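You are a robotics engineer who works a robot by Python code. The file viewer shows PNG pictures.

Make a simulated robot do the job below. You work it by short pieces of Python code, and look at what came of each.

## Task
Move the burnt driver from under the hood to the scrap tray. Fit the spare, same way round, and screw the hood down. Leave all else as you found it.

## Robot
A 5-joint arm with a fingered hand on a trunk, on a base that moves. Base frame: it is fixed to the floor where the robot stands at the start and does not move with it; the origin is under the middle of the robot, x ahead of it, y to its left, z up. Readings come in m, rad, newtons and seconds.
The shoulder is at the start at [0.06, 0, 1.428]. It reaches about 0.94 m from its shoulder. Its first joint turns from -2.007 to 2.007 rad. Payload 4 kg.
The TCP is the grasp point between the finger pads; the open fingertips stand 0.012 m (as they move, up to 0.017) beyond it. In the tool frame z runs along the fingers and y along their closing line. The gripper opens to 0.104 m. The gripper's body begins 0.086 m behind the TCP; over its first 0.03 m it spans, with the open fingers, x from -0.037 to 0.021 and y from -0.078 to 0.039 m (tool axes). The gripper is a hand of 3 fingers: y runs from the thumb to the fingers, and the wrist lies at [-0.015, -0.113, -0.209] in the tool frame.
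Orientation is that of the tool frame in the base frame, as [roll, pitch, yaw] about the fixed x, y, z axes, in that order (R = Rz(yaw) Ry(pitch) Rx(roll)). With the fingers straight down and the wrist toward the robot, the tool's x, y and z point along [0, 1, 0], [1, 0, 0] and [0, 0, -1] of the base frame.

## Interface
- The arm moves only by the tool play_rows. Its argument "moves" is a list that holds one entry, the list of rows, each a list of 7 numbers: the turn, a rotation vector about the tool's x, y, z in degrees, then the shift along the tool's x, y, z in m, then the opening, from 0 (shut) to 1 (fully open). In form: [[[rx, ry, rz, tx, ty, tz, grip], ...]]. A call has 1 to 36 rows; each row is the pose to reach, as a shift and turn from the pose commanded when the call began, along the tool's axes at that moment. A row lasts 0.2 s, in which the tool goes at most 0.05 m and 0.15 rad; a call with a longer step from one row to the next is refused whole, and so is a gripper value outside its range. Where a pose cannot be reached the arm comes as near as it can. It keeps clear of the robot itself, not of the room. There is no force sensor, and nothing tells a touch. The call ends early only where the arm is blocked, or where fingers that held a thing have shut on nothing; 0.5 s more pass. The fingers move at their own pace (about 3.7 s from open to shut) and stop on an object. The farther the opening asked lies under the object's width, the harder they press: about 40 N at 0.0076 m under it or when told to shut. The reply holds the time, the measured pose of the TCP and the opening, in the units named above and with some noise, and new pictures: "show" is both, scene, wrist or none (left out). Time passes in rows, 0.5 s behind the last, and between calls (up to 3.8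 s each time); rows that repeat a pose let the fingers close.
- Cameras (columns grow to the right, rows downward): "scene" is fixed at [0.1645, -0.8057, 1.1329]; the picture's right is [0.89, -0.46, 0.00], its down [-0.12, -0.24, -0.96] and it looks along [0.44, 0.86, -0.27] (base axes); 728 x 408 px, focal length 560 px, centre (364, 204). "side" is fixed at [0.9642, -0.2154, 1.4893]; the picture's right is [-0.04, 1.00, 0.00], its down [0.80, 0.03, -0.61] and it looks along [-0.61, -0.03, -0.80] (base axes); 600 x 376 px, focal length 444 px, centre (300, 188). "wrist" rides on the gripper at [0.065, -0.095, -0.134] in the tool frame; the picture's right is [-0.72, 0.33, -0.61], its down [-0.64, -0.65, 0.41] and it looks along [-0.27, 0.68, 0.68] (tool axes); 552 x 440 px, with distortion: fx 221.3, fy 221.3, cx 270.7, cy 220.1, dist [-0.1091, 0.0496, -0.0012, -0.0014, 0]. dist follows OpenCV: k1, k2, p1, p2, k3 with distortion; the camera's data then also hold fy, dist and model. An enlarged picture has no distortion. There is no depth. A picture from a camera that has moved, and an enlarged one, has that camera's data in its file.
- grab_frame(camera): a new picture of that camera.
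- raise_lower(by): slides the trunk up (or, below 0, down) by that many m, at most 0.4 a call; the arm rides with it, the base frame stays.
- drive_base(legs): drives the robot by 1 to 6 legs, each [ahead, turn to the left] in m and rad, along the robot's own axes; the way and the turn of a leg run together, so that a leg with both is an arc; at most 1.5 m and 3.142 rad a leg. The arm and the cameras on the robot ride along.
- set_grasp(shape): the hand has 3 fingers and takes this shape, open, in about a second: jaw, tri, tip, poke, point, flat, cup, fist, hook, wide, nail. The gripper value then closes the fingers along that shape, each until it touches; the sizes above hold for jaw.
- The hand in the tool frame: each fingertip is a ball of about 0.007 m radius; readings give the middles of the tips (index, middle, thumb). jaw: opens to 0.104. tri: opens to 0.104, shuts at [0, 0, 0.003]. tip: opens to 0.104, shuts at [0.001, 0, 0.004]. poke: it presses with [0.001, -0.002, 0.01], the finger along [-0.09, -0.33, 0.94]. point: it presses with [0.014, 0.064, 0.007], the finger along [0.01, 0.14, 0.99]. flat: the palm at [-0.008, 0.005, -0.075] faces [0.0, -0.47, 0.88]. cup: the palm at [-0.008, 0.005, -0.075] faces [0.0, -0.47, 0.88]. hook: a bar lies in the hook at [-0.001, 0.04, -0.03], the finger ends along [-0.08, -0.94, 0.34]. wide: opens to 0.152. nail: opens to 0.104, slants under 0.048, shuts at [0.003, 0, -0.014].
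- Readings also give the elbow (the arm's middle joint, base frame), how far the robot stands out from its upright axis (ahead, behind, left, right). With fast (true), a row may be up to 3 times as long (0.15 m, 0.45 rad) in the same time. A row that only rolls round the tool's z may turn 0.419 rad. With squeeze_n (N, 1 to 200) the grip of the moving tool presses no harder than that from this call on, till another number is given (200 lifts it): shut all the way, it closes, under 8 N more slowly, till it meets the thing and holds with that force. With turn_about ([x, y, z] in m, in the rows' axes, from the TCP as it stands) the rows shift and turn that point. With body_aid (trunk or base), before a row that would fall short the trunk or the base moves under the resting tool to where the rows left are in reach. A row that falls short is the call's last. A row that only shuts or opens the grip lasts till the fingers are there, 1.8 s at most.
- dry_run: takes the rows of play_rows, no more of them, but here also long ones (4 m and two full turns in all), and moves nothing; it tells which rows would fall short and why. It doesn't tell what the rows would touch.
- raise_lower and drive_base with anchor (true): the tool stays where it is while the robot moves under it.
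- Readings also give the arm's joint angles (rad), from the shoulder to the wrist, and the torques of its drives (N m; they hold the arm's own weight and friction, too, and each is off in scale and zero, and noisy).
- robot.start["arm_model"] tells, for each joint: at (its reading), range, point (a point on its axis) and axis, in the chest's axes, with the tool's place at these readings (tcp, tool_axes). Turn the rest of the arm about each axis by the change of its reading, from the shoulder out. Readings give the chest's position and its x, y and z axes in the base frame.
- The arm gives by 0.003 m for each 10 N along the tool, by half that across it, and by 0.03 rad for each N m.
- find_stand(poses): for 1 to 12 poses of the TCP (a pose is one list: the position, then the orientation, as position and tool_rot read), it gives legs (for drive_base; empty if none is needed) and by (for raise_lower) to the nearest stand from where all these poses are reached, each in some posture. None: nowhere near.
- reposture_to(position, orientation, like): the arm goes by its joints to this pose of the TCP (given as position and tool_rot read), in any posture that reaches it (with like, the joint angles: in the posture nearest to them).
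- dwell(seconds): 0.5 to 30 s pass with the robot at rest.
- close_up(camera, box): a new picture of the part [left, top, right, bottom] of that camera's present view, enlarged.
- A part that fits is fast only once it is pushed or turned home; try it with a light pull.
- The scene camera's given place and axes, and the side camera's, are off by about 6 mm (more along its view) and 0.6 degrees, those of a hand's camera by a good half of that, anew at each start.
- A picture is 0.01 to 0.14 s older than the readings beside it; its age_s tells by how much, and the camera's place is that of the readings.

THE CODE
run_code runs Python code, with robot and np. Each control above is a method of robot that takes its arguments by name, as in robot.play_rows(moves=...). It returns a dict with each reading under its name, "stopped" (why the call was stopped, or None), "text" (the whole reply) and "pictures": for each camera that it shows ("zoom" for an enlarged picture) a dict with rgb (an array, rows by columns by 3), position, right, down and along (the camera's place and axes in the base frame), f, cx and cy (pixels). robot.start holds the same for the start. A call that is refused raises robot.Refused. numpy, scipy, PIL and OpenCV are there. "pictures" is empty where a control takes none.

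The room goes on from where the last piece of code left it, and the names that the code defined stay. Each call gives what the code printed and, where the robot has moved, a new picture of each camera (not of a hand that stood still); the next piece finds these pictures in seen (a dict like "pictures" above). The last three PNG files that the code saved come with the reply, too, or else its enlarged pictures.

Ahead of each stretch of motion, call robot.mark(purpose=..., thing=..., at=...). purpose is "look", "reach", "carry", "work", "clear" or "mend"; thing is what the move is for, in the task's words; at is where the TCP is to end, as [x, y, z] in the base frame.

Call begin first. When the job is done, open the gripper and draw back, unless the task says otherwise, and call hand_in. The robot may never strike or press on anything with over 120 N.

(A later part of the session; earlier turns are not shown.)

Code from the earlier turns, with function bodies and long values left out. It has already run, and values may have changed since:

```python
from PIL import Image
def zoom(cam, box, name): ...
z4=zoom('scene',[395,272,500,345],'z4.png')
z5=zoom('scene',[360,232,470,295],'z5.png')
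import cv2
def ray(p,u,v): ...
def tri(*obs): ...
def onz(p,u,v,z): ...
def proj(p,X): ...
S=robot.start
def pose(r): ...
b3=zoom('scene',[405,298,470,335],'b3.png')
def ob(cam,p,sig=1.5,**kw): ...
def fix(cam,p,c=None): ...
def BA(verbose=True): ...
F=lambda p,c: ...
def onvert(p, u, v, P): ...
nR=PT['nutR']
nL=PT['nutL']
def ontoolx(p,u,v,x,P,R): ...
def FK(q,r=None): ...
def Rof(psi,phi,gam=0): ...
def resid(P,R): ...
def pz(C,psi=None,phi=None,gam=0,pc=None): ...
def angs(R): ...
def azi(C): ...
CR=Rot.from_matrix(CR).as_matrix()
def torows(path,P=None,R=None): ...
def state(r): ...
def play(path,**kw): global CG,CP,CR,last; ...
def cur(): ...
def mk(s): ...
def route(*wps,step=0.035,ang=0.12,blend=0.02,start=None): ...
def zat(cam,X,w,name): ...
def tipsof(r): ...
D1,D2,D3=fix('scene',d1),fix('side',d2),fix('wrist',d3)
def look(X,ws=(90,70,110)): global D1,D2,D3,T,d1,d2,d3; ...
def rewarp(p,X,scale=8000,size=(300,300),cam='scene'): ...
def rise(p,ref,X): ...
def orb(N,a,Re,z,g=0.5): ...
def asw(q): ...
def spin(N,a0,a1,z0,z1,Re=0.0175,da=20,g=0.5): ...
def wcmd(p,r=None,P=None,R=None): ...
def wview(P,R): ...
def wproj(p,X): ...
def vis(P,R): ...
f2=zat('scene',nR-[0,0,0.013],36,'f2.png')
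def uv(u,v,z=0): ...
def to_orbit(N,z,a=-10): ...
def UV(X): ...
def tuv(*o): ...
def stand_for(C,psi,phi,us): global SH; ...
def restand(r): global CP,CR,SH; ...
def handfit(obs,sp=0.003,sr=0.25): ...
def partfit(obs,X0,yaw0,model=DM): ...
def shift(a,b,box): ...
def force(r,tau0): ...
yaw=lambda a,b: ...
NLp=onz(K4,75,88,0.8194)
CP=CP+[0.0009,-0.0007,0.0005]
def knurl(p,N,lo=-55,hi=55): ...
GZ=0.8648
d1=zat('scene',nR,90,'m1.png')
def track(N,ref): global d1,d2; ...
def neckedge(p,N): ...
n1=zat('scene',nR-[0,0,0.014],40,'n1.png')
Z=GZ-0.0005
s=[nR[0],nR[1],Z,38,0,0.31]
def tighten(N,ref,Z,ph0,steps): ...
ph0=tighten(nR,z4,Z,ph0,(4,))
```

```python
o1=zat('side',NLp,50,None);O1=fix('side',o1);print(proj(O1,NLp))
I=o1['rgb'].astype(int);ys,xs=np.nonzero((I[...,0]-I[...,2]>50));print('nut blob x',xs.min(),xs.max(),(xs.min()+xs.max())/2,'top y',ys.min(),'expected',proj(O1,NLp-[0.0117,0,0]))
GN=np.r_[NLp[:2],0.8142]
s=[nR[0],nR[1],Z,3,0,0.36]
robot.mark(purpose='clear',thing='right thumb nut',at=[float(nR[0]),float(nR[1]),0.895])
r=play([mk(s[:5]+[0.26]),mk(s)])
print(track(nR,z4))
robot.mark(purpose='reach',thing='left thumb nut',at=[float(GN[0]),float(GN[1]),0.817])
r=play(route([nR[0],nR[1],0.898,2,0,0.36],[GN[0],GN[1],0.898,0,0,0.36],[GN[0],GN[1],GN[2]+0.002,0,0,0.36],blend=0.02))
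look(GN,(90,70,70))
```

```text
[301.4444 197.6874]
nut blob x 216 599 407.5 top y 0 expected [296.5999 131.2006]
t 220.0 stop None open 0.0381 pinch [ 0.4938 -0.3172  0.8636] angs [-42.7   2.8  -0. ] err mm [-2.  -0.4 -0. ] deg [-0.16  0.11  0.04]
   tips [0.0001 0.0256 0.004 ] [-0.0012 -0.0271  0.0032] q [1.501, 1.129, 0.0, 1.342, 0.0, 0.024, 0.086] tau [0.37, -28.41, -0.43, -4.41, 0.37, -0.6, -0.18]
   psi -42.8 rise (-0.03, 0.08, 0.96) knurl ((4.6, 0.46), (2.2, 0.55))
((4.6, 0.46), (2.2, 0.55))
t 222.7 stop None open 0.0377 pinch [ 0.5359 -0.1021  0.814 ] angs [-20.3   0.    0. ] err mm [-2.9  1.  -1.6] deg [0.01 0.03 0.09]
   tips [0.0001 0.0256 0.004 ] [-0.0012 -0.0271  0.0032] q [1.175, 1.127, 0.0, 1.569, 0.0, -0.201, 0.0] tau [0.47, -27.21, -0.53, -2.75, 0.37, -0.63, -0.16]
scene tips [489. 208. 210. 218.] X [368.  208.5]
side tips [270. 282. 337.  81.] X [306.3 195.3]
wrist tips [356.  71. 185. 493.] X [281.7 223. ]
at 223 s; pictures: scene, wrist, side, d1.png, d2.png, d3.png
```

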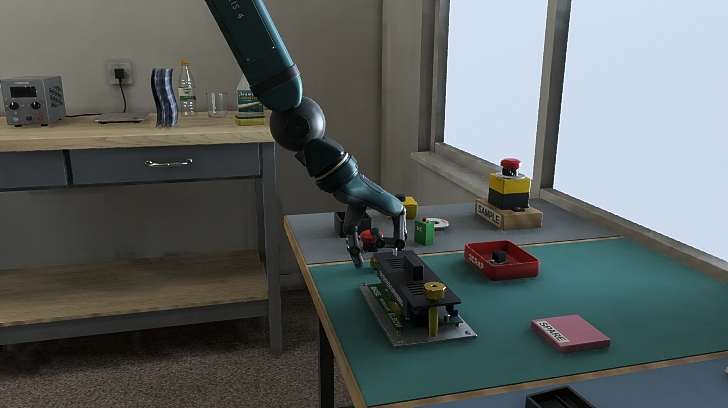

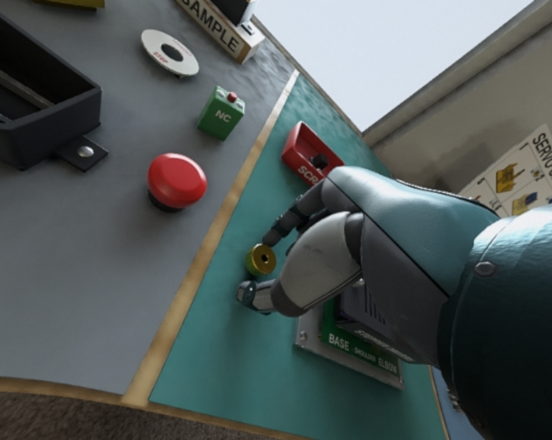

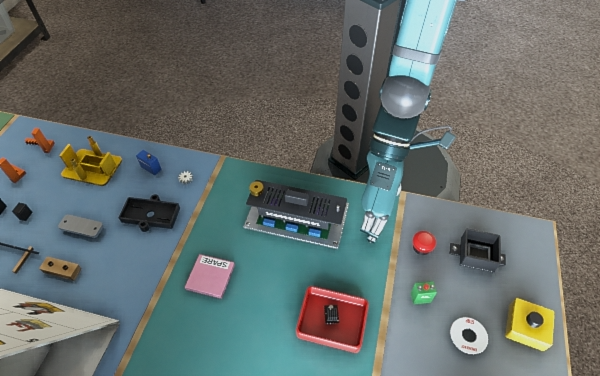

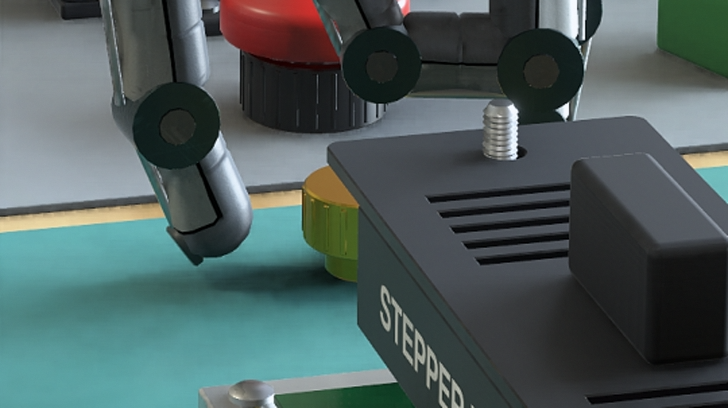

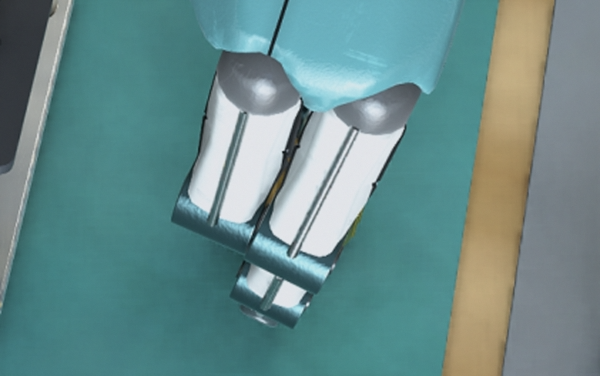

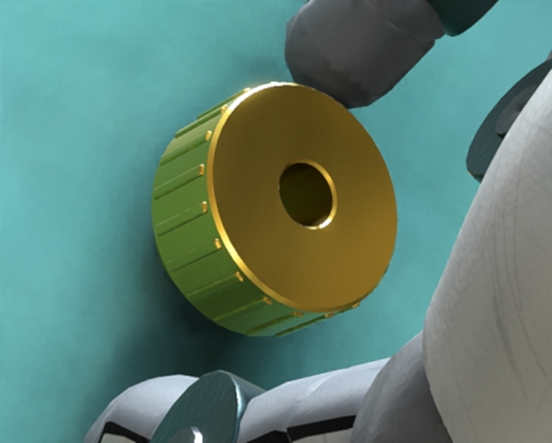

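```python
o2=zat('scene',nR,90,None);print('right nut now',rise(o2,z4,nR),neckedge(o2,nR),knurl(fix('scene',o2),nR,-35,35))
CP=CP+[-0.0027,0.0007,-0.0015]
GN[2]=0.8146
r=play([mk([*GN,0,0,0.3]),mk([*GN,0,0,0.12])],squeeze_n=10)
robot.mark(purpose='carry',thing='left thumb nut',at=[float(nL[0]),float(nL[1]),0.870])
Q=np.r_[nL[:2],0.876]
r=play(route([GN[0],GN[1],0.888,0,0,0.12],[Q[0],Q[1],0.888,0,0,0.12],[*Q,0,0,0.12],step=0.022,blend=0.02))
look(nL+[0,0,0.002],(70,55,70))
```

```text
right nut now (-0.09, 0.06, 0.99) 851.4 (4.8, 0.47)
t 224.0 stop None open 0.0218 pinch [ 0.5394 -0.1039  0.815 ] angs [-20.3   0.    0. ] err mm [ 0.5 -1.6  0.3] deg [0.01 0.03 0.09]
   tips [0.0001 0.016  0.0038] [ 0.0003 -0.0179  0.002 ] q [1.176, 1.133, 0.0, 1.555, 0.0, -0.194, 0.0] tau [0.35, -27.14, -0.52, -3.38, 0.36, -0.61, -0.16]
t 226.1 stop None open 0.0214 pinch [ 0.5297 -0.1745  0.8756] angs [-26.4  -0.1  -0.2] err mm [ 2.9 -2.3  0.1] deg [-0.14 -0.16  0.21]
   tips [0.0001 0.016  0.0038] [ 0.0002 -0.0182  0.0032] q [1.285, 1.007, 0.0, 1.571, 0.0, -0.086, -0.002] tau [0.69, -27.86, -0.49, -4.23, 0.37, -0.58, -0.18]
scene tips [517. 173. 257. 170.] X [364.6 205.8]
side tips [237. 263. 333. 106.] X [300.3 194.4]
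wrist tips [383.  74. 267. 335.] X [278.2 221.1]
at 226 s; pictures: scene, wrist, side, d1.png, d2.png, d3.png
```

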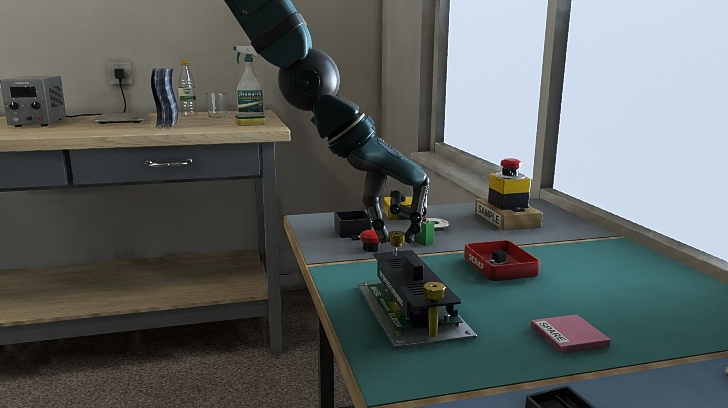

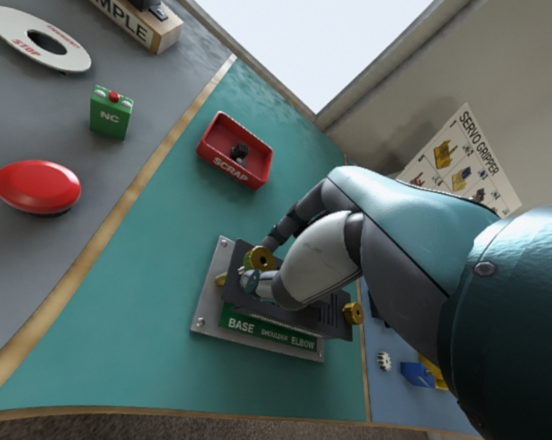

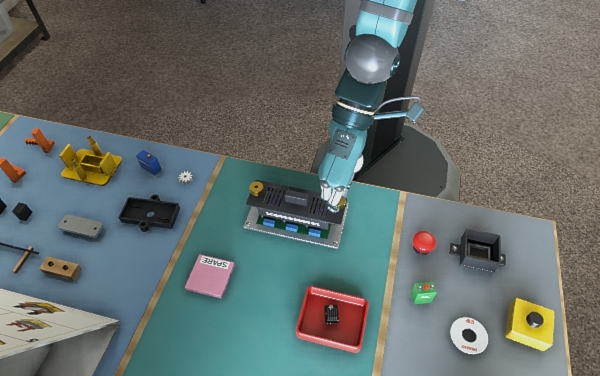

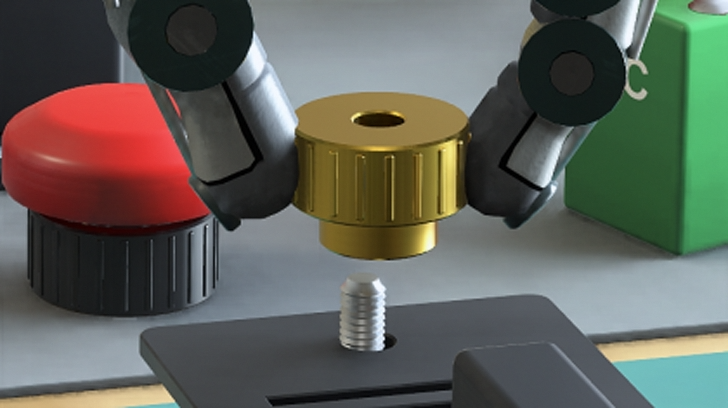

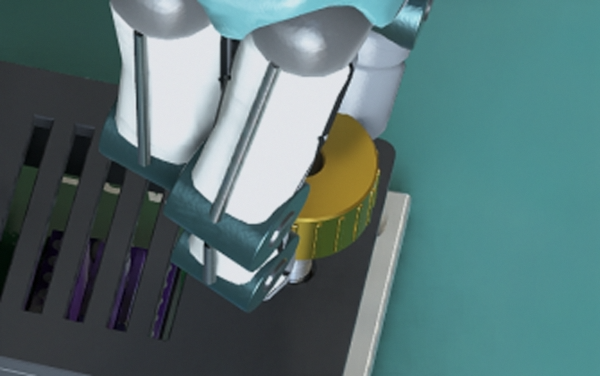

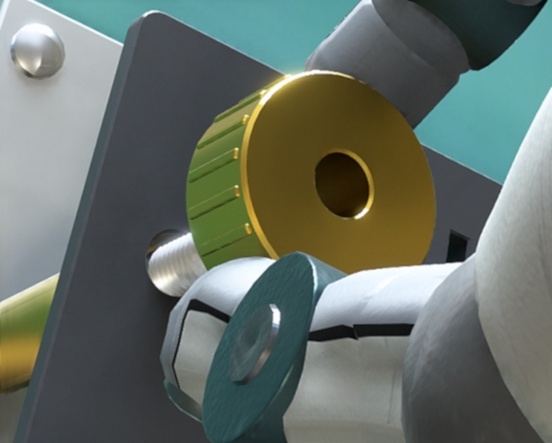

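```python
top,e=tri((D1,377.5,120),(D2,303,161));o=top-nL;print(o,e)
b=onvert(D1,378,242,top);print('bottom rel top',b,'stud',onvert(D1,362.5,340,nL))
n=(nL-D1['position'])*[1,1,0];n/=np.linalg.norm(n);ob_=o+b[0]*np.array([n[1],-n[0],0]);print(ob_)
Q=Q-[0.85*ob_[0],0.85*ob_[1],o[2]-0.0098]
r=play([mk([Q[0],Q[1],Q[2]+0.002,0,0,0.12]),mk([*Q,0,0,0.12])])
look(nL+[0,0,0.002],(70,55,70))
print('aim',proj(D1,nL+[0,0,0.0098]),proj(D2,nL+[0,0,0.0098]))
```

```text
[ 0.0017 -0.0003  0.0138] [0.0002, 0.0002]
bottom rel top (np.float64(0.0001897460491090066), np.float64(0.8651180834404555)) stud (np.float64(-2.5593824283329063e-05), np.float64(0.8514766534799496))
[ 0.0019 -0.0004  0.0138]
t 226.8 stop None open 0.0214 pinch [ 0.5273 -0.1727  0.8728] angs [-26.5  -0.2  -0.3] err mm [ 2.1 -0.8  1.3] deg [-0.27 -0.16  0.13]
   tips [0.0001 0.016  0.0038] [ 0.0002 -0.0182  0.0032] q [1.285, 1.012, 0.0, 1.573, 0.0, -0.094, -0.002] tau [0.35, -27.7, -0.51, -3.77, 0.39, -0.68, -0.15]
scene tips [494. 192. 234. 189.] X [364.6 205.8]
side tips [248. 260. 343. 105.] X [300.3 194.4]
wrist tips [359.  97. 240. 362.] X [282.  219.4]
aim [365.4979 149.8393] [303.6144 165.8524]
at 227 s; pictures: scene, wrist, side, d1.png, d2.png, d3.png
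```

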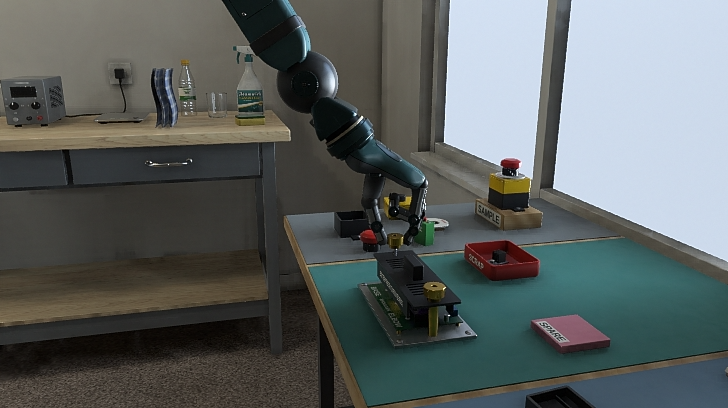

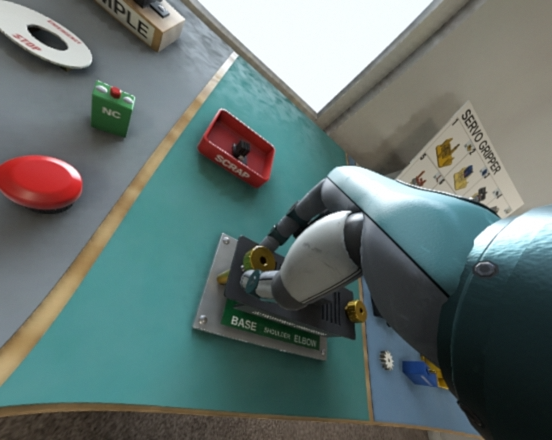

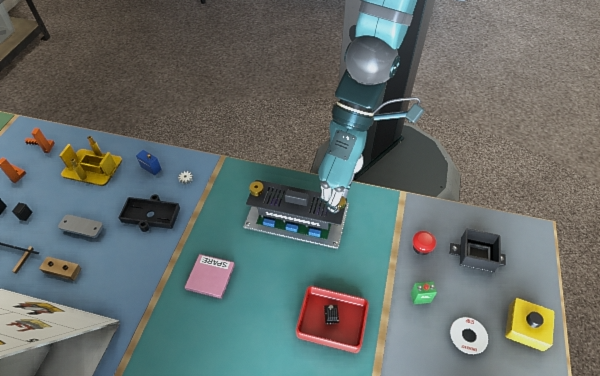

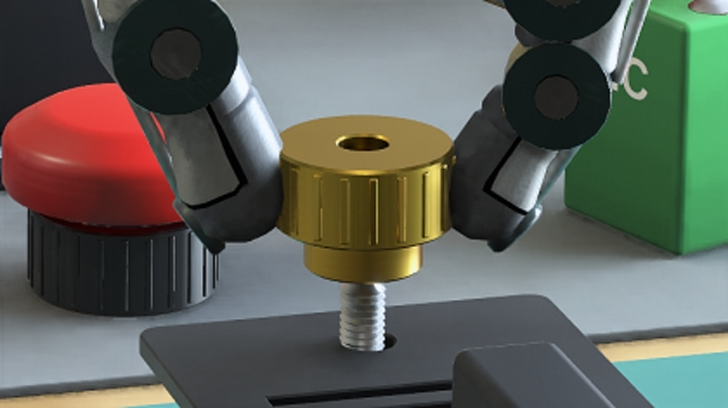

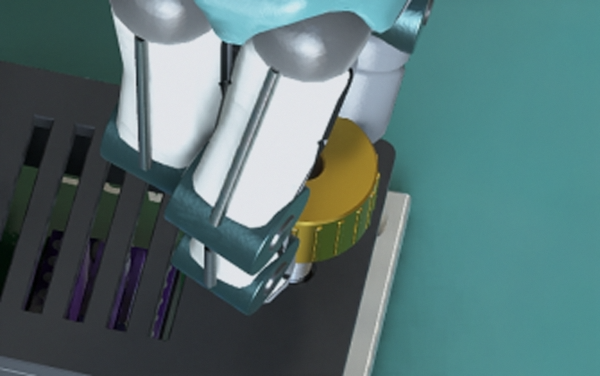

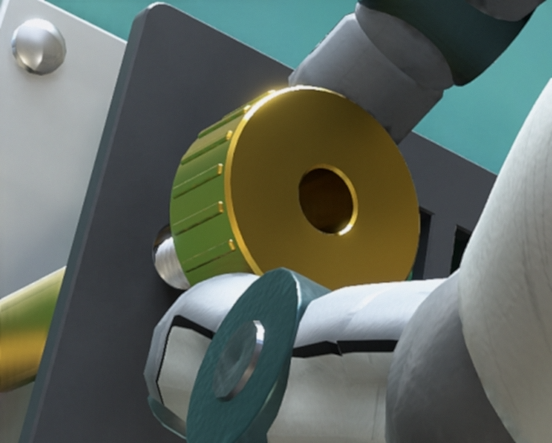

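```python
top,e=tri((D1,362.5,143),(D2,303,165));o=top-nL;print(o,e)
D=o[2]-0.0035
r=play([mk([Q[0],Q[1],Q[2]-D*k,0,0,0.12]) for k in (0.12,0.4,0.72,1)]);Q[2]-=D
look(nL+[0,0,0.002],(70,55,70));print(rise(d1,z5,nL),'aim',proj(D1,nL+[0,0,0.004]),proj(D2,nL+[0,0,0.004]))
```

```text
[-0.0001  0.0001  0.0106] [0.0004, 0.0004]
t 228.1 stop None open 0.0214 pinch [ 0.5279 -0.1717  0.8662] angs [-26.4  -0.1  -0.2] err mm [ 2.7 -0.5  1.3] deg [-0.14 -0.16  0.24]
   tips [0.0001 0.016  0.0038] [ 0.0014 -0.0187  0.0023] q [1.285, 1.03, 0.0, 1.564, 0.0, -0.099, -0.002] tau [0.3, -26.67, -0.53, -3.77, 0.38, -0.63, -0.14]
scene tips [495. 241. 232. 228.] X [364.6 205.8]
side tips [247. 289. 350. 130.] X [300.3 194.4]
wrist tips [314. 115. 188. 375.] X [279.6 224.7]
(3.97, -0.03, 0.95) aim [364.8406 191.492 ] [301.1507 187.0948]
at 228 s; pictures: scene, wrist, side, d1.png, d2.png, d3.png
```

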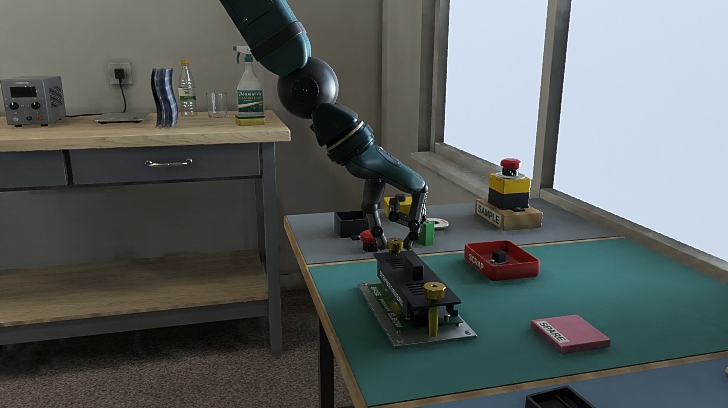

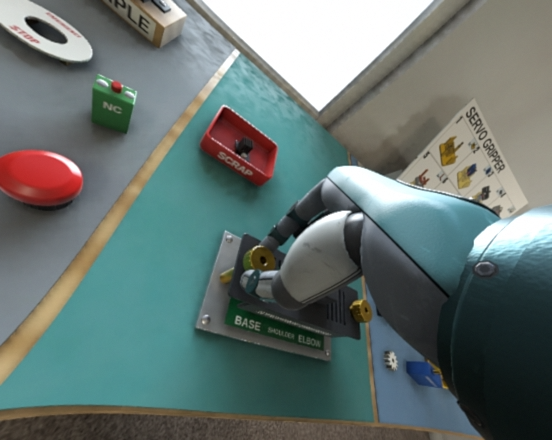

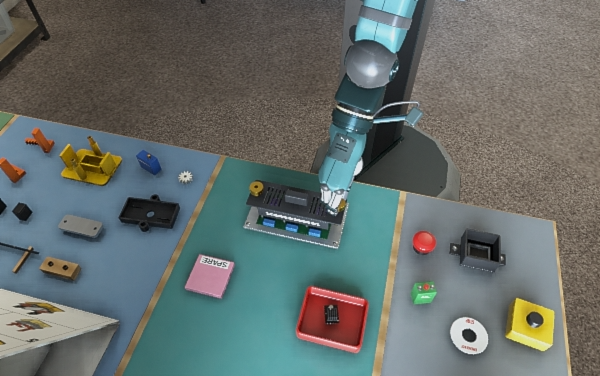

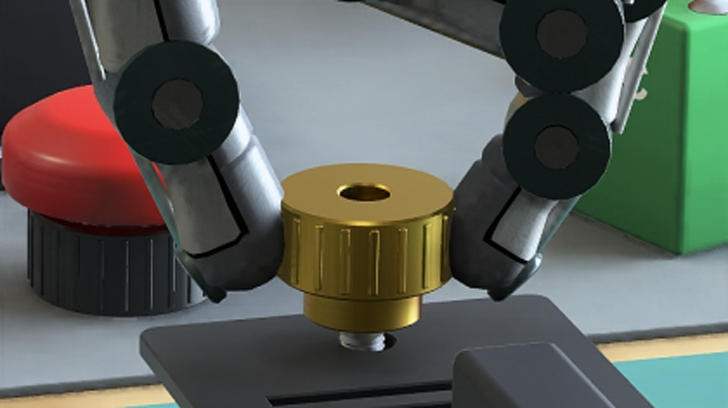

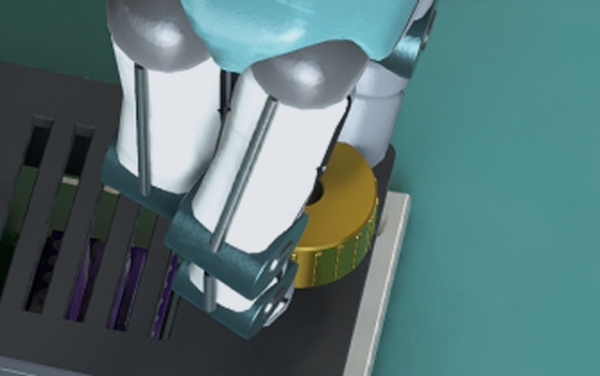

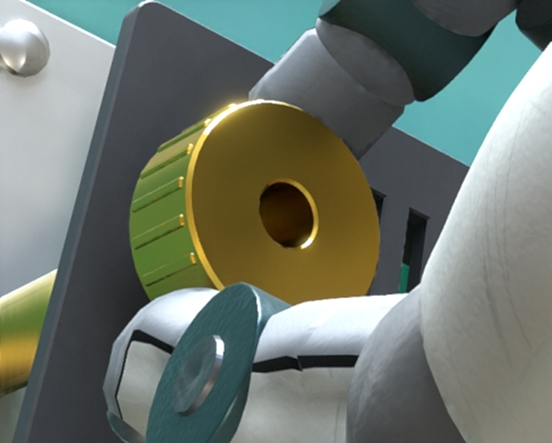

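```python
robot.mark(purpose='work',thing='left thumb nut: screw down',at=[float(nL[0]),float(nL[1]),0.866])
Q[2]-=0.0003
r=play([mk([*Q,ph,0,0.12]) for ph in (2,5,9,13.5,18,22.5,26)])
d1=zat('scene',nL,90,None);m=rise(d1,z5,nL);print('rise',m)
if m[0]<4.0 and abs(m[1])<0.3 and m[2]>0.8:
    CP=CP+[0.0016,-0.0005,0.0007]
    r=play(to_orbit(nL,0.868,a=10)+[orb(nL,5,0.013,0.868)]+spin(nL,10,-350,0.868,0.8674,Re=0.0115),squeeze_n=20)
look(nL,(90,70,70));print('rise',rise(d1,z5,nL))
```

```text
t 229.9 stop None open 0.021 pinch [ 0.5273 -0.1725  0.8653] angs [-58.6  26.   -0.1] err mm [ 1.6 -0.7  1.2] deg [-0.06 -0.05  0.04]
   tips [0.0003 0.0159 0.004 ] [-0.0002 -0.0164  0.0023] q [1.316, 1.035, 0.0, 1.696, 0.0, -0.361, 0.681] tau [1.34, -24.19, -0.53, -2.38, 0.37, -0.51, -0.22]
rise (-0.52, -5.43, 0.38)
scene tips [448. 246. 279. 207.] X [364.3 208.4]
side tips [232. 236. 366. 164.] X [303.9 194.5]
wrist tips [333. 124. 233. 371.] X [282.9 222.2]
rise (-0.52, -5.44, 0.38)
at 230 s; pictures: scene, wrist, side, d1.png, d2.png, d3.png
```

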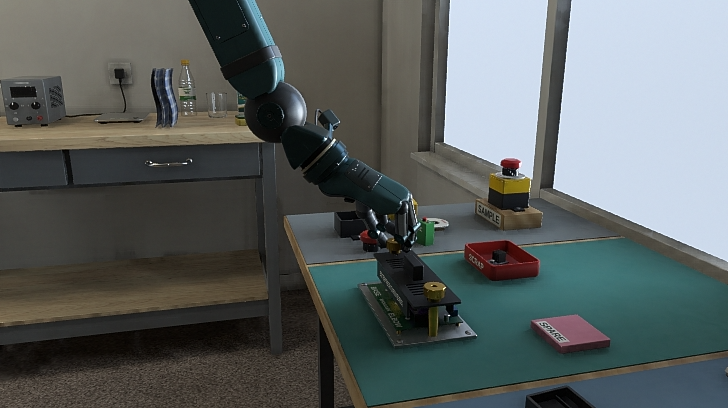

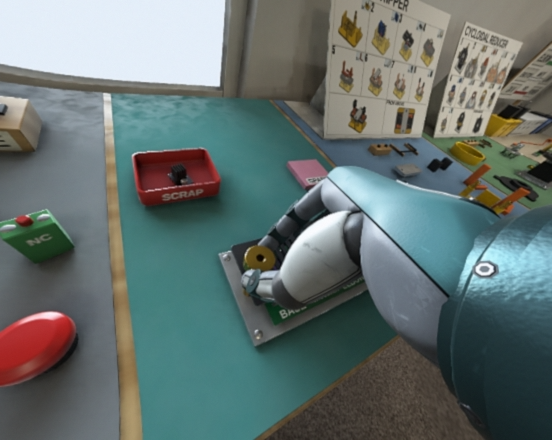

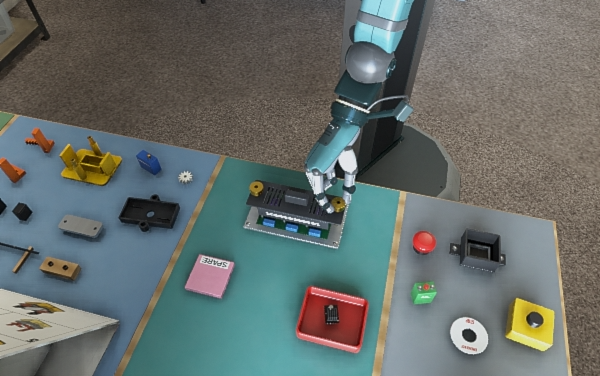

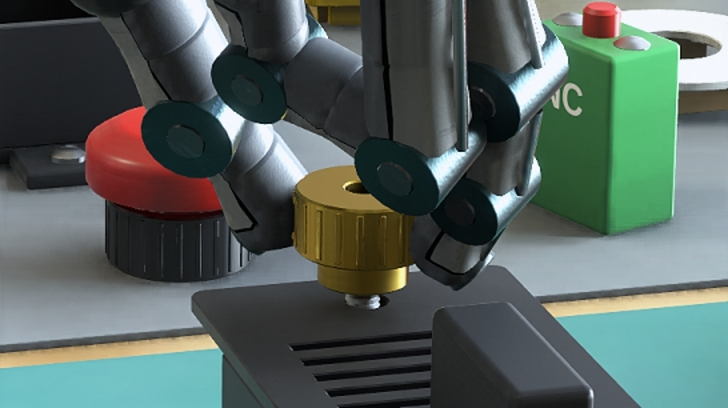

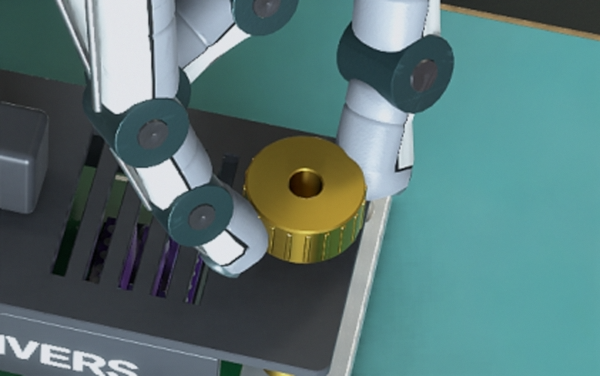

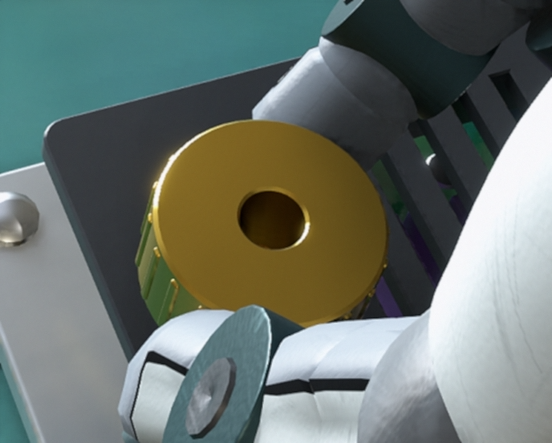

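```python
CP=CP+[0.0016,-0.0005,0.0007]
r=play(to_orbit(nL,0.868,a=10)+[orb(nL,5,0.013,0.868)]+spin(nL,10,-350,0.868,0.8674,Re=0.0115),squeeze_n=20)
d1=zat('scene',nL,90,None);m=rise(d1,z5,nL);print('rise',m)
if 2.4<m[0]<3.6 and abs(m[1])<0.3 and m[2]>0.8:
    r=play(spin(nL,10,-710,0.8674,0.8660,Re=0.0115))
look(nL,(90,70,70));print('rise',rise(d1,z5,nL))
```

```text
t 236.6 stop None open 0.0566 pinch [ 0.5438 -0.1821  0.8661] angs [-26.5  -0.2   0.1] err mm [-1.2 -0.5 -0.2] deg [-0.09  0.21  0.28]
   tips [0.0004 0.0322 0.004 ] [ 0.0023 -0.0394  0.0037] q [1.288, 1.068, 0.0, 1.464, 0.0, -0.035, -0.007] tau [-1.84, -30.24, -0.57, -5.82, 0.37, -1.31, 0.12]
rise (3.01, 0.06, 0.96)
t 244.4 stop None open 0.0573 pinch [ 0.5432 -0.1811  0.8642] angs [-26.7   0.1   0.2] err mm [-2.2  0.1 -1.1] deg [ 0.14  0.16 -0.01]
   tips [0.0004 0.0322 0.004 ] [ 0.0033 -0.039   0.0028] q [1.29, 1.073, 0.0, 1.457, 0.0, -0.031, -0.002] tau [-0.54, -30.52, -0.57, -6.44, 0.37, -1.56, 0.15]
scene tips [676. 241. 260. 227.] X [364.3 208.4]
side tips [167. 400. 342. 141.] X [303.9 194.5]
wrist tips [ 459. -146.  179.  399.] X [280.9 218.2]
rise (1.18, 0.01, 0.96)
at 244 s; pictures: scene, wrist, side, d1.png, d2.png, d3.png
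```

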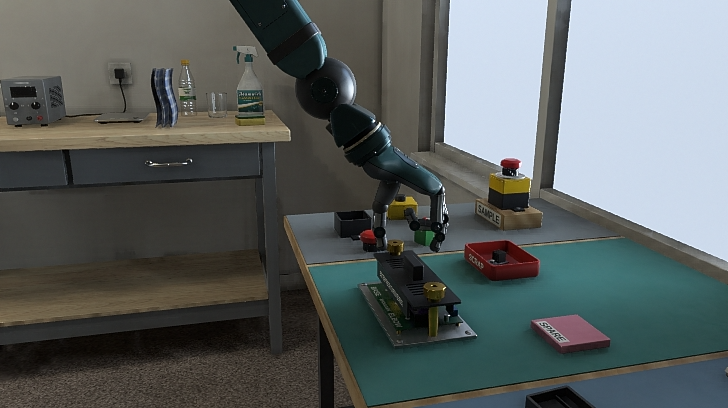

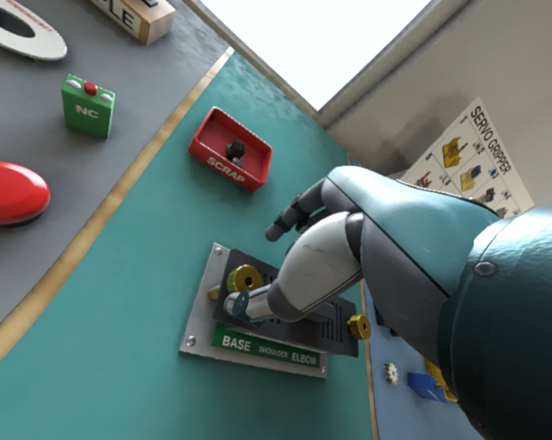

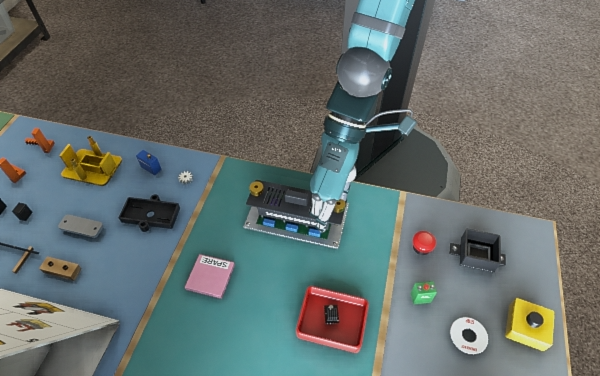

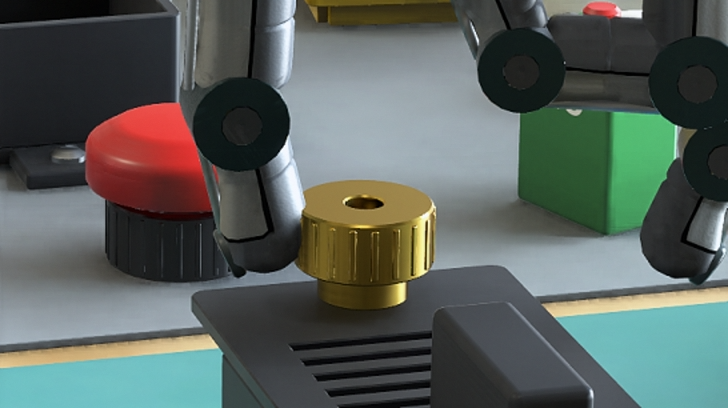

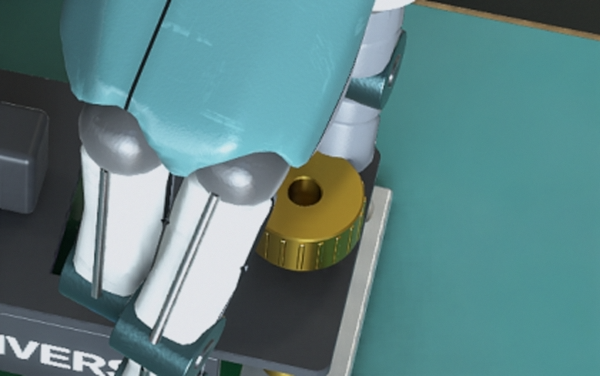

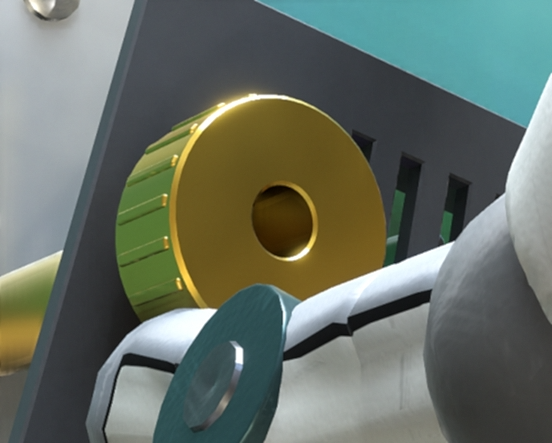

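```python
r=play(spin(nL,10,-370,0.8660,0.8652,Re=0.0103))
look(nL,(90,70,70));print('rise',rise(d1,z5,nL),neckedge(d1,nL))
```

```text
t 248.7 stop None open 0.0544 pinch [ 0.5447 -0.1788  0.8647] angs [-26.4   0.2   0.2] err mm [-3.1  1.4  0.2] deg [ 0.25  0.11 -0.01]
   tips [0.0004 0.0322 0.004 ] [-0.0008 -0.0377  0.0028] q [1.281, 1.073, 0.0, 1.463, 0.0, -0.038, 0.002] tau [-1.63, -31.77, -0.52, -7.26, 0.38, -1.94, 0.19]
scene tips [671. 228. 266. 223.] X [364.3 208.4]
side tips [191. 408. 342. 144.] X [303.9 194.5]
wrist tips [ 421. -168.  192.  385.] X [285.1 220.7]
rise (0.4, -0.03, 0.94) 851.94
at 249 s; pictures: scene, wrist, side, d1.png, d2.png, d3.png
```

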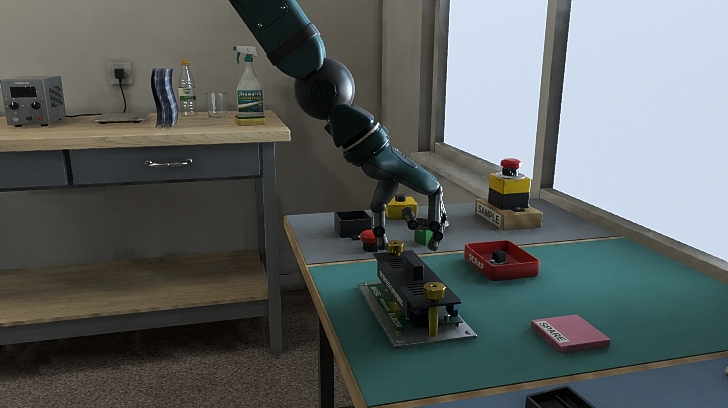

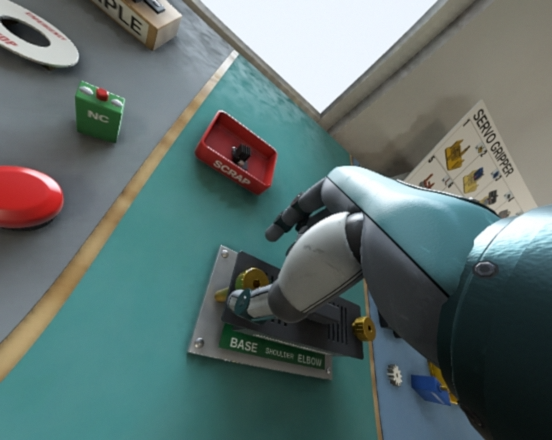

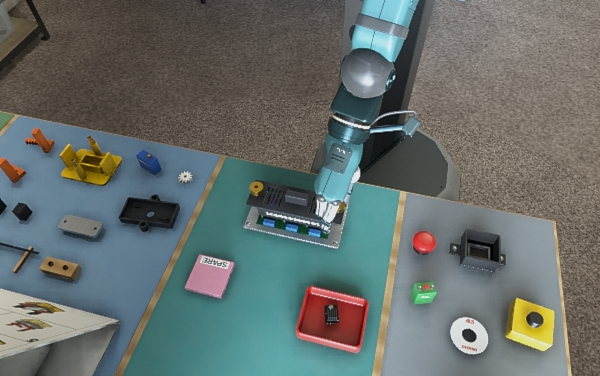

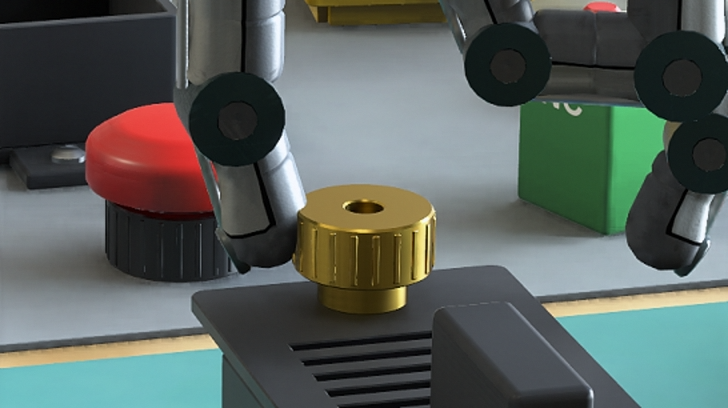

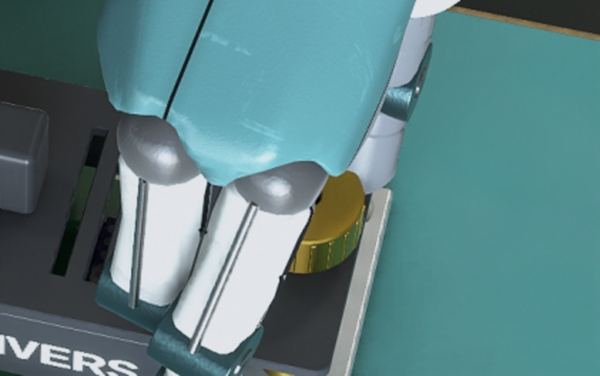

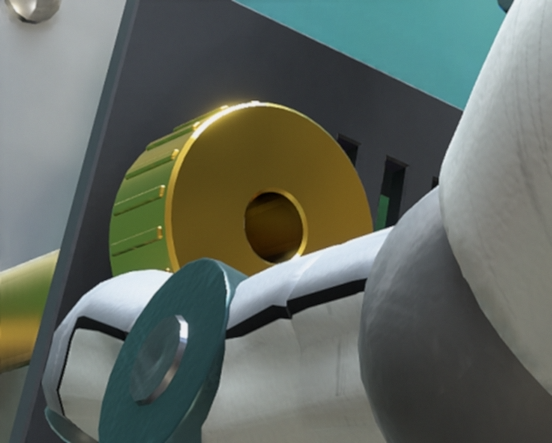

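```python
r=play(spin(nL,-10,-170,0.8652,0.865,Re=0.0115))
d1=zat('scene',nL,90,None);m=rise(d1,z5,nL);print('rise',m,neckedge(d1,nL))
h=m[0] if m[2]>0.8 else neckedge(d1,nL)-851.6
more=int(np.clip(round((h+0.05)/0.05),0,6))*20;print('more',more)
path=(spin(nL,-170,-170-more,0.865,0.865,Re=0.0115) if more else [])+spin(nL,-170-more,-350,0.865,0.865,Re=0.0175,da=25)
r=play(path)
look(nL,(90,70,70));print('rise',rise(d1,z5,nL),neckedge(d1,nL))
```

```text
t 251.4 stop None open 0.0489 pinch [ 0.5753 -0.1917  0.8677] angs [-26.2   0.   -0.3] err mm [ 3.2 -0.6  2.9] deg [-0.14 -0.29  0.14]
   tips [0.0004 0.0322 0.004 ] [-0.0006 -0.0299  0.0018] q [1.279, 1.126, 0.0, 1.333, 0.0, 0.03, 0.0] tau [3.09, -24.18, -0.44, -1.31, 0.37, 0.57, -0.64]
rise (-0.06, -0.1, 0.96) 851.54
more 0
t 253.3 stop None open 0.0539 pinch [ 0.5394 -0.1838  0.8651] angs [-26.9   0.   -0.2] err mm [-1.  -1.4  0.8] deg [-0.09 -0.18 -0.01]
   tips [0.0004 0.0322 0.004 ] [-0.0008 -0.0352  0.0028] q [1.292, 1.063, 0.0, 1.489, 0.0, -0.059, 0.0] tau [-0.47, -28.0, -0.54, -4.06, 0.37, -0.66, -0.07]
scene tips [654. 239. 260. 235.] X [364.3 208.4]
side tips [168. 377. 315. 127.] X [303.9 194.5]
wrist tips [464. -94. 241. 434.] X [285.  221.3]
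rise (-0.12, -0.01, 0.98) 851.52
at 253 s; pictures: scene, wrist, side, d1.png, d2.png, d3.png
```

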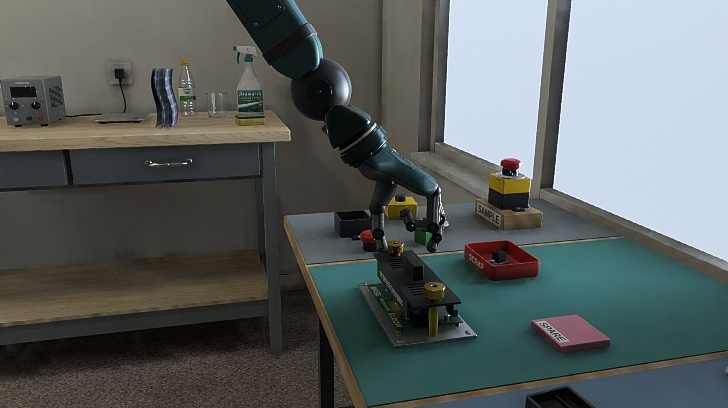

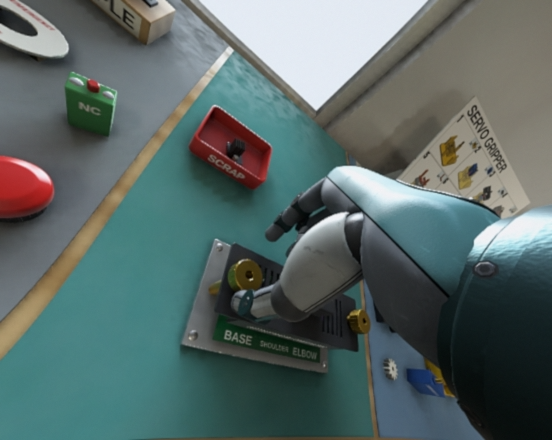

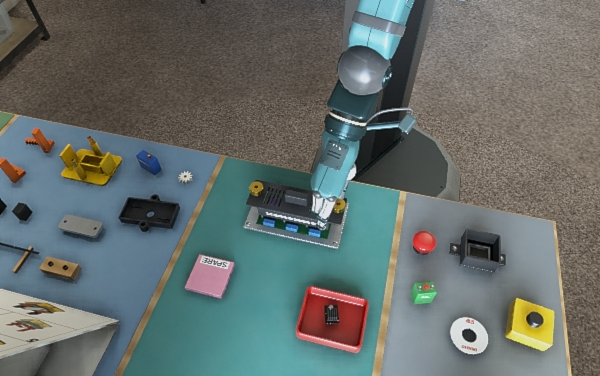

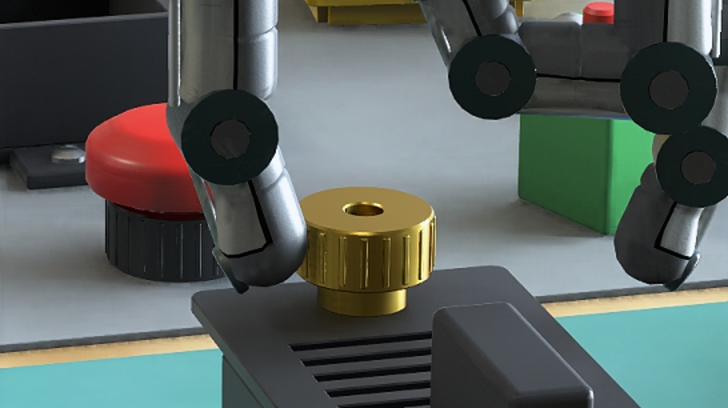

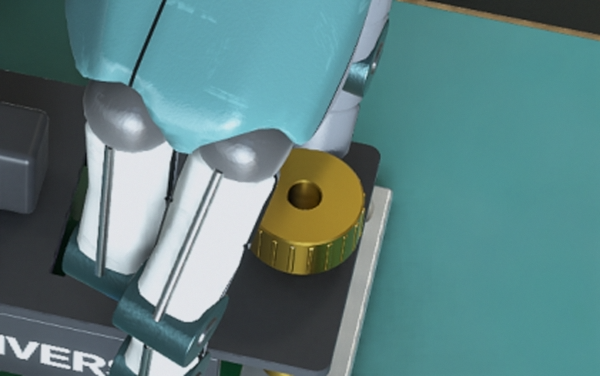

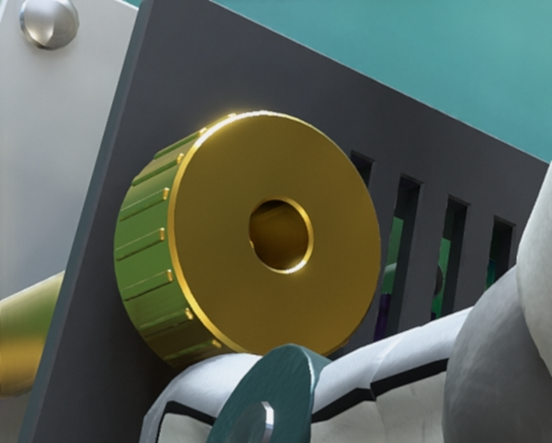

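```python
Z=0.8643
path=route([nL[0],nL[1],Z,-10,0,0.44],[nL[0],nL[1],Z,-22,0,0.33],ang=0.13)+[mk([nL[0],nL[1],Z,-22,0,0.12])]
r=play(path,squeeze_n=22)
ph0=-22;k0=track(nL,z5);ps0=angs(CR)[0];lag=0
for ph in (-14,-6,2,10,18,26):
    r=play([mk([nL[0],nL[1],Z,p_,0,0.12]) for p_ in ((ph0+ph)/2,ph)]);ph0=ph
    k=track(nL,z5);dk=(k0[0][0]-k[0][0]+3)%18-3;dp=ps0-angs(CR)[0];lag+=dp-dk;print('   turned',round(dk,1),'of',round(dp,1),'lag',round(lag,1));k0=k;ps0=angs(CR)[0]
    if lag>22 and dk<0.4*dp: break
look(nL,(90,70,70))
```

```text
t 256.2 stop None open 0.0157 pinch [ 0.5275 -0.1738  0.8651] angs [  1.8 -21.9  -0.2] err mm [ 0.2 -1.   0.3] deg [ 0.06 -0.24 -0.16]
   tips [0.     0.0155 0.0039] [-0.0001 -0.0173  0.0019] q [1.25, 1.025, 0.0, 1.627, 0.0, -0.25, -0.588] tau [0.67, -26.25, -0.45, -1.94, 0.38, -0.23, -0.22]
   psi 1.9 rise (-0.07, -0.11, 0.93) knurl ((7.8, 0.49), (8.5, 0.13))
t 257.1 stop None open 0.0156 pinch [ 0.5283 -0.1735  0.8647] angs [ -7.5 -14.   -0.3] err mm [ 0.7 -0.7  0.3] deg [-0.02 -0.31 -0.05]
   tips [0.0004 0.0154 0.0041] [-0.0004 -0.0163  0.0022] q [1.262, 1.028, 0.0, 1.585, 0.0, -0.161, -0.391] tau [0.69, -25.12, -0.53, -1.51, 0.37, 0.03, -0.1]
   psi -7.4 rise (-0.1, -0.12, 0.96) knurl ((5.0, 0.63), (7.7, 0.21))
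   turned 2.8 of 9.4 lag 6.6
t 258.0 stop None open 0.015 pinch [ 0.5275 -0.1716  0.864 ] angs [-18.   -5.9  -0.1] err mm [ 1.2  0.7 -0.5] deg [ 0.05 -0.17  0.15]
   tips [0.0019 0.0141 0.0041] [-0.0019 -0.0173  0.0017] q [1.272, 1.033, 0.0, 1.56, 0.0, -0.108, -0.173] tau [0.29, -25.49, -0.52, -2.09, 0.37, 0.06, -0.13]
   psi -18.1 rise (-0.1, -0.08, 0.96) knurl ((4.3, 0.62), (10.3, 0.14))
   turned 0.7 of 10.7 lag 16.5
t 258.9 stop None open 0.015 pinch [ 0.5275 -0.1719  0.8638] angs [-29.4   2.   -0.1] err mm [ 0.1 -0.4  0.2] deg [-0.07 -0.13  0.07]
   tips [0.0009 0.0151 0.0049] [ 0.001  -0.0169  0.0025] q [1.286, 1.031, 0.0, 1.567, 0.0, -0.108, 0.058] tau [-0.08, -25.09, -0.52, -2.61, 0.37, -0.12, 0.0]
   psi -29.5 rise (-0.12, 0.02, 0.94) knurl ((3.4, 0.62), (0.4, 0.5))
   turned 0.9 of 11.3 lag 27.0
scene tips [455. 241. 269. 225.] X [364.3 208.4]
side tips [263. 265. 340. 147.] X [303.9 194.5]
wrist tips [304. 125. 202. 367.] X [279.7 219.9]
at 259 s; pictures: scene, wrist, side, d1.png, d2.png, d3.png
```

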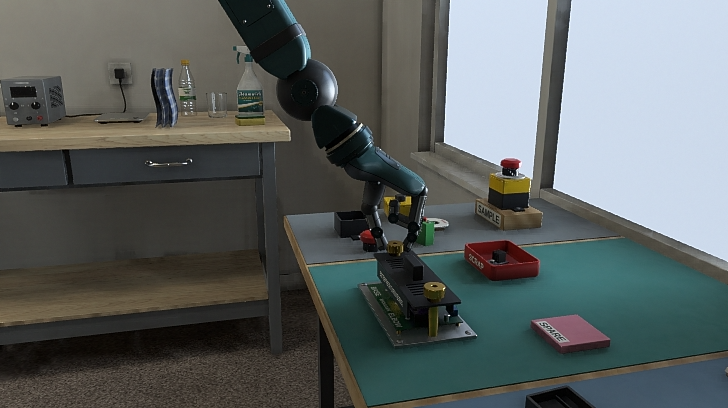

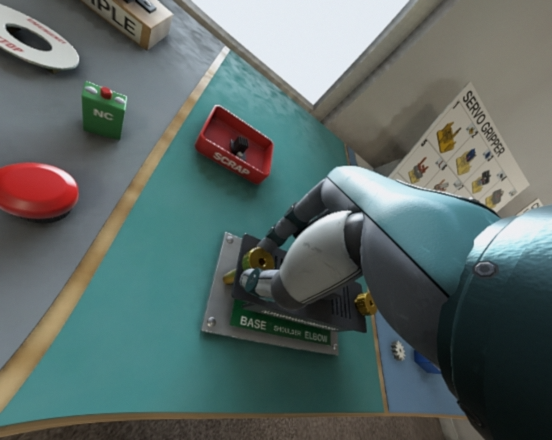

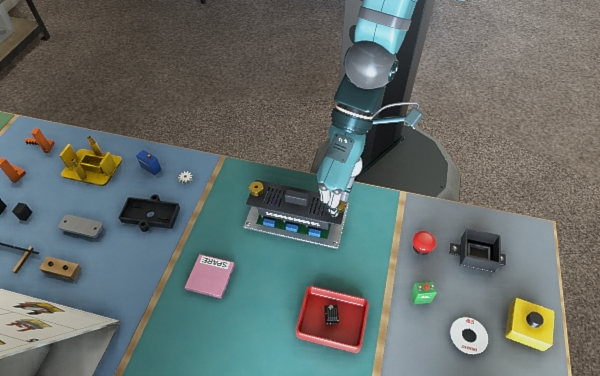

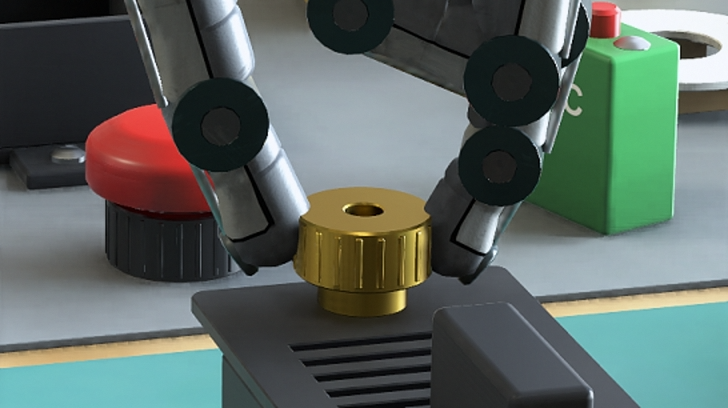

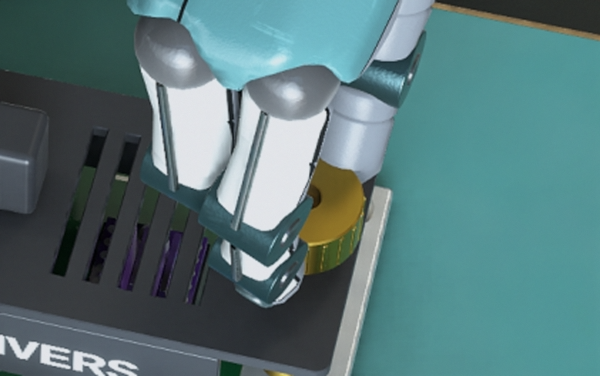

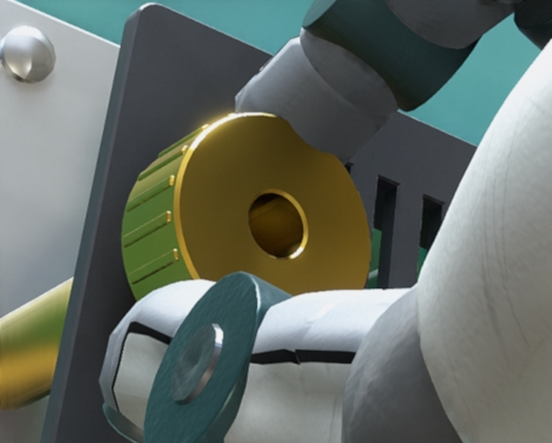

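```python
e=np.array([0.40,-0.112,1.0])
robot.mark(purpose='clear',thing='left thumb nut',at=[float(x) for x in e])
s=[nL[0],nL[1],Z,1.5,0,0.38]
r=play([mk(s[:5]+[0.26]),mk(s)]+route([nL[0],nL[1],0.915,0,0,0.52],[*e,0,0,1.0],start=s,blend=0.025))
p1=zat('scene',uv(0.60,-0.13,0.835),190,'p1.png');p2=zat('side',uv(0.63,-0.13,0.83),230,'p2.png')
for N,ref in ((nR,z4),(nL,z5)):
    q=zat('scene',N,90,None);print(rise(q,ref,N),neckedge(q,N),neckedge(ref,N))
q=zoom('scene',[405,298,470,335],'tmp.png')
now=robot.grab_frame(camera='side')['pictures']['side']['rgb'];df=np.abs(now.astype(int)-S['pictures']['side']['rgb']).max(2)
Image.fromarray(np.vstack([np.hstack([np.clip(b3['rgb'][:376,:600]*1.8,0,255),np.clip(q['rgb'][:376,:600]*1.8,0,255)]),np.hstack([now,np.repeat(np.clip(df*3,0,255)[...,None],3,2)])]).astype(np.uint8)).save('p3.png')
import os;os.remove('tmp.png')
```

```text
t 262.8 stop None open 0.0953 pinch [ 0.3976 -0.1139  1.0005] angs [-26.9  -0.3  -0.2] err mm [-0.8 -1.4  0.5] deg [-0.4  -0.03  0.13]
   tips [-0.0002  0.0569  0.0034] [-0.0001 -0.0596  0.0026] q [1.295, 0.457, 0.0, 2.189, 0.0, -0.154, -0.005] tau [0.8, -18.23, -0.6, -3.26, 0.36, -0.51, -0.22]
(-0.09, 0.04, 0.99) 851.4 851.46
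(-0.07, 0.02, 0.99) 851.54 851.64
(408, 728, 3) {'position': array([ 0.1645, -0.8057,  1.1329]), 'right': array([ 0.8899, -0.4562,  0.    ]), 'down': array([-0.123 , -0.2399, -0.963 ]), 'along': array([ 0.4393,  0.857 , -0.2695]), 'f': 6180.5, 'cx': -446.5, 'cy': -1036.5, 'age_s': 0.093}
at 265 s; pictures: scene, wrist, side, p1.png, p2.png, p3.png
```

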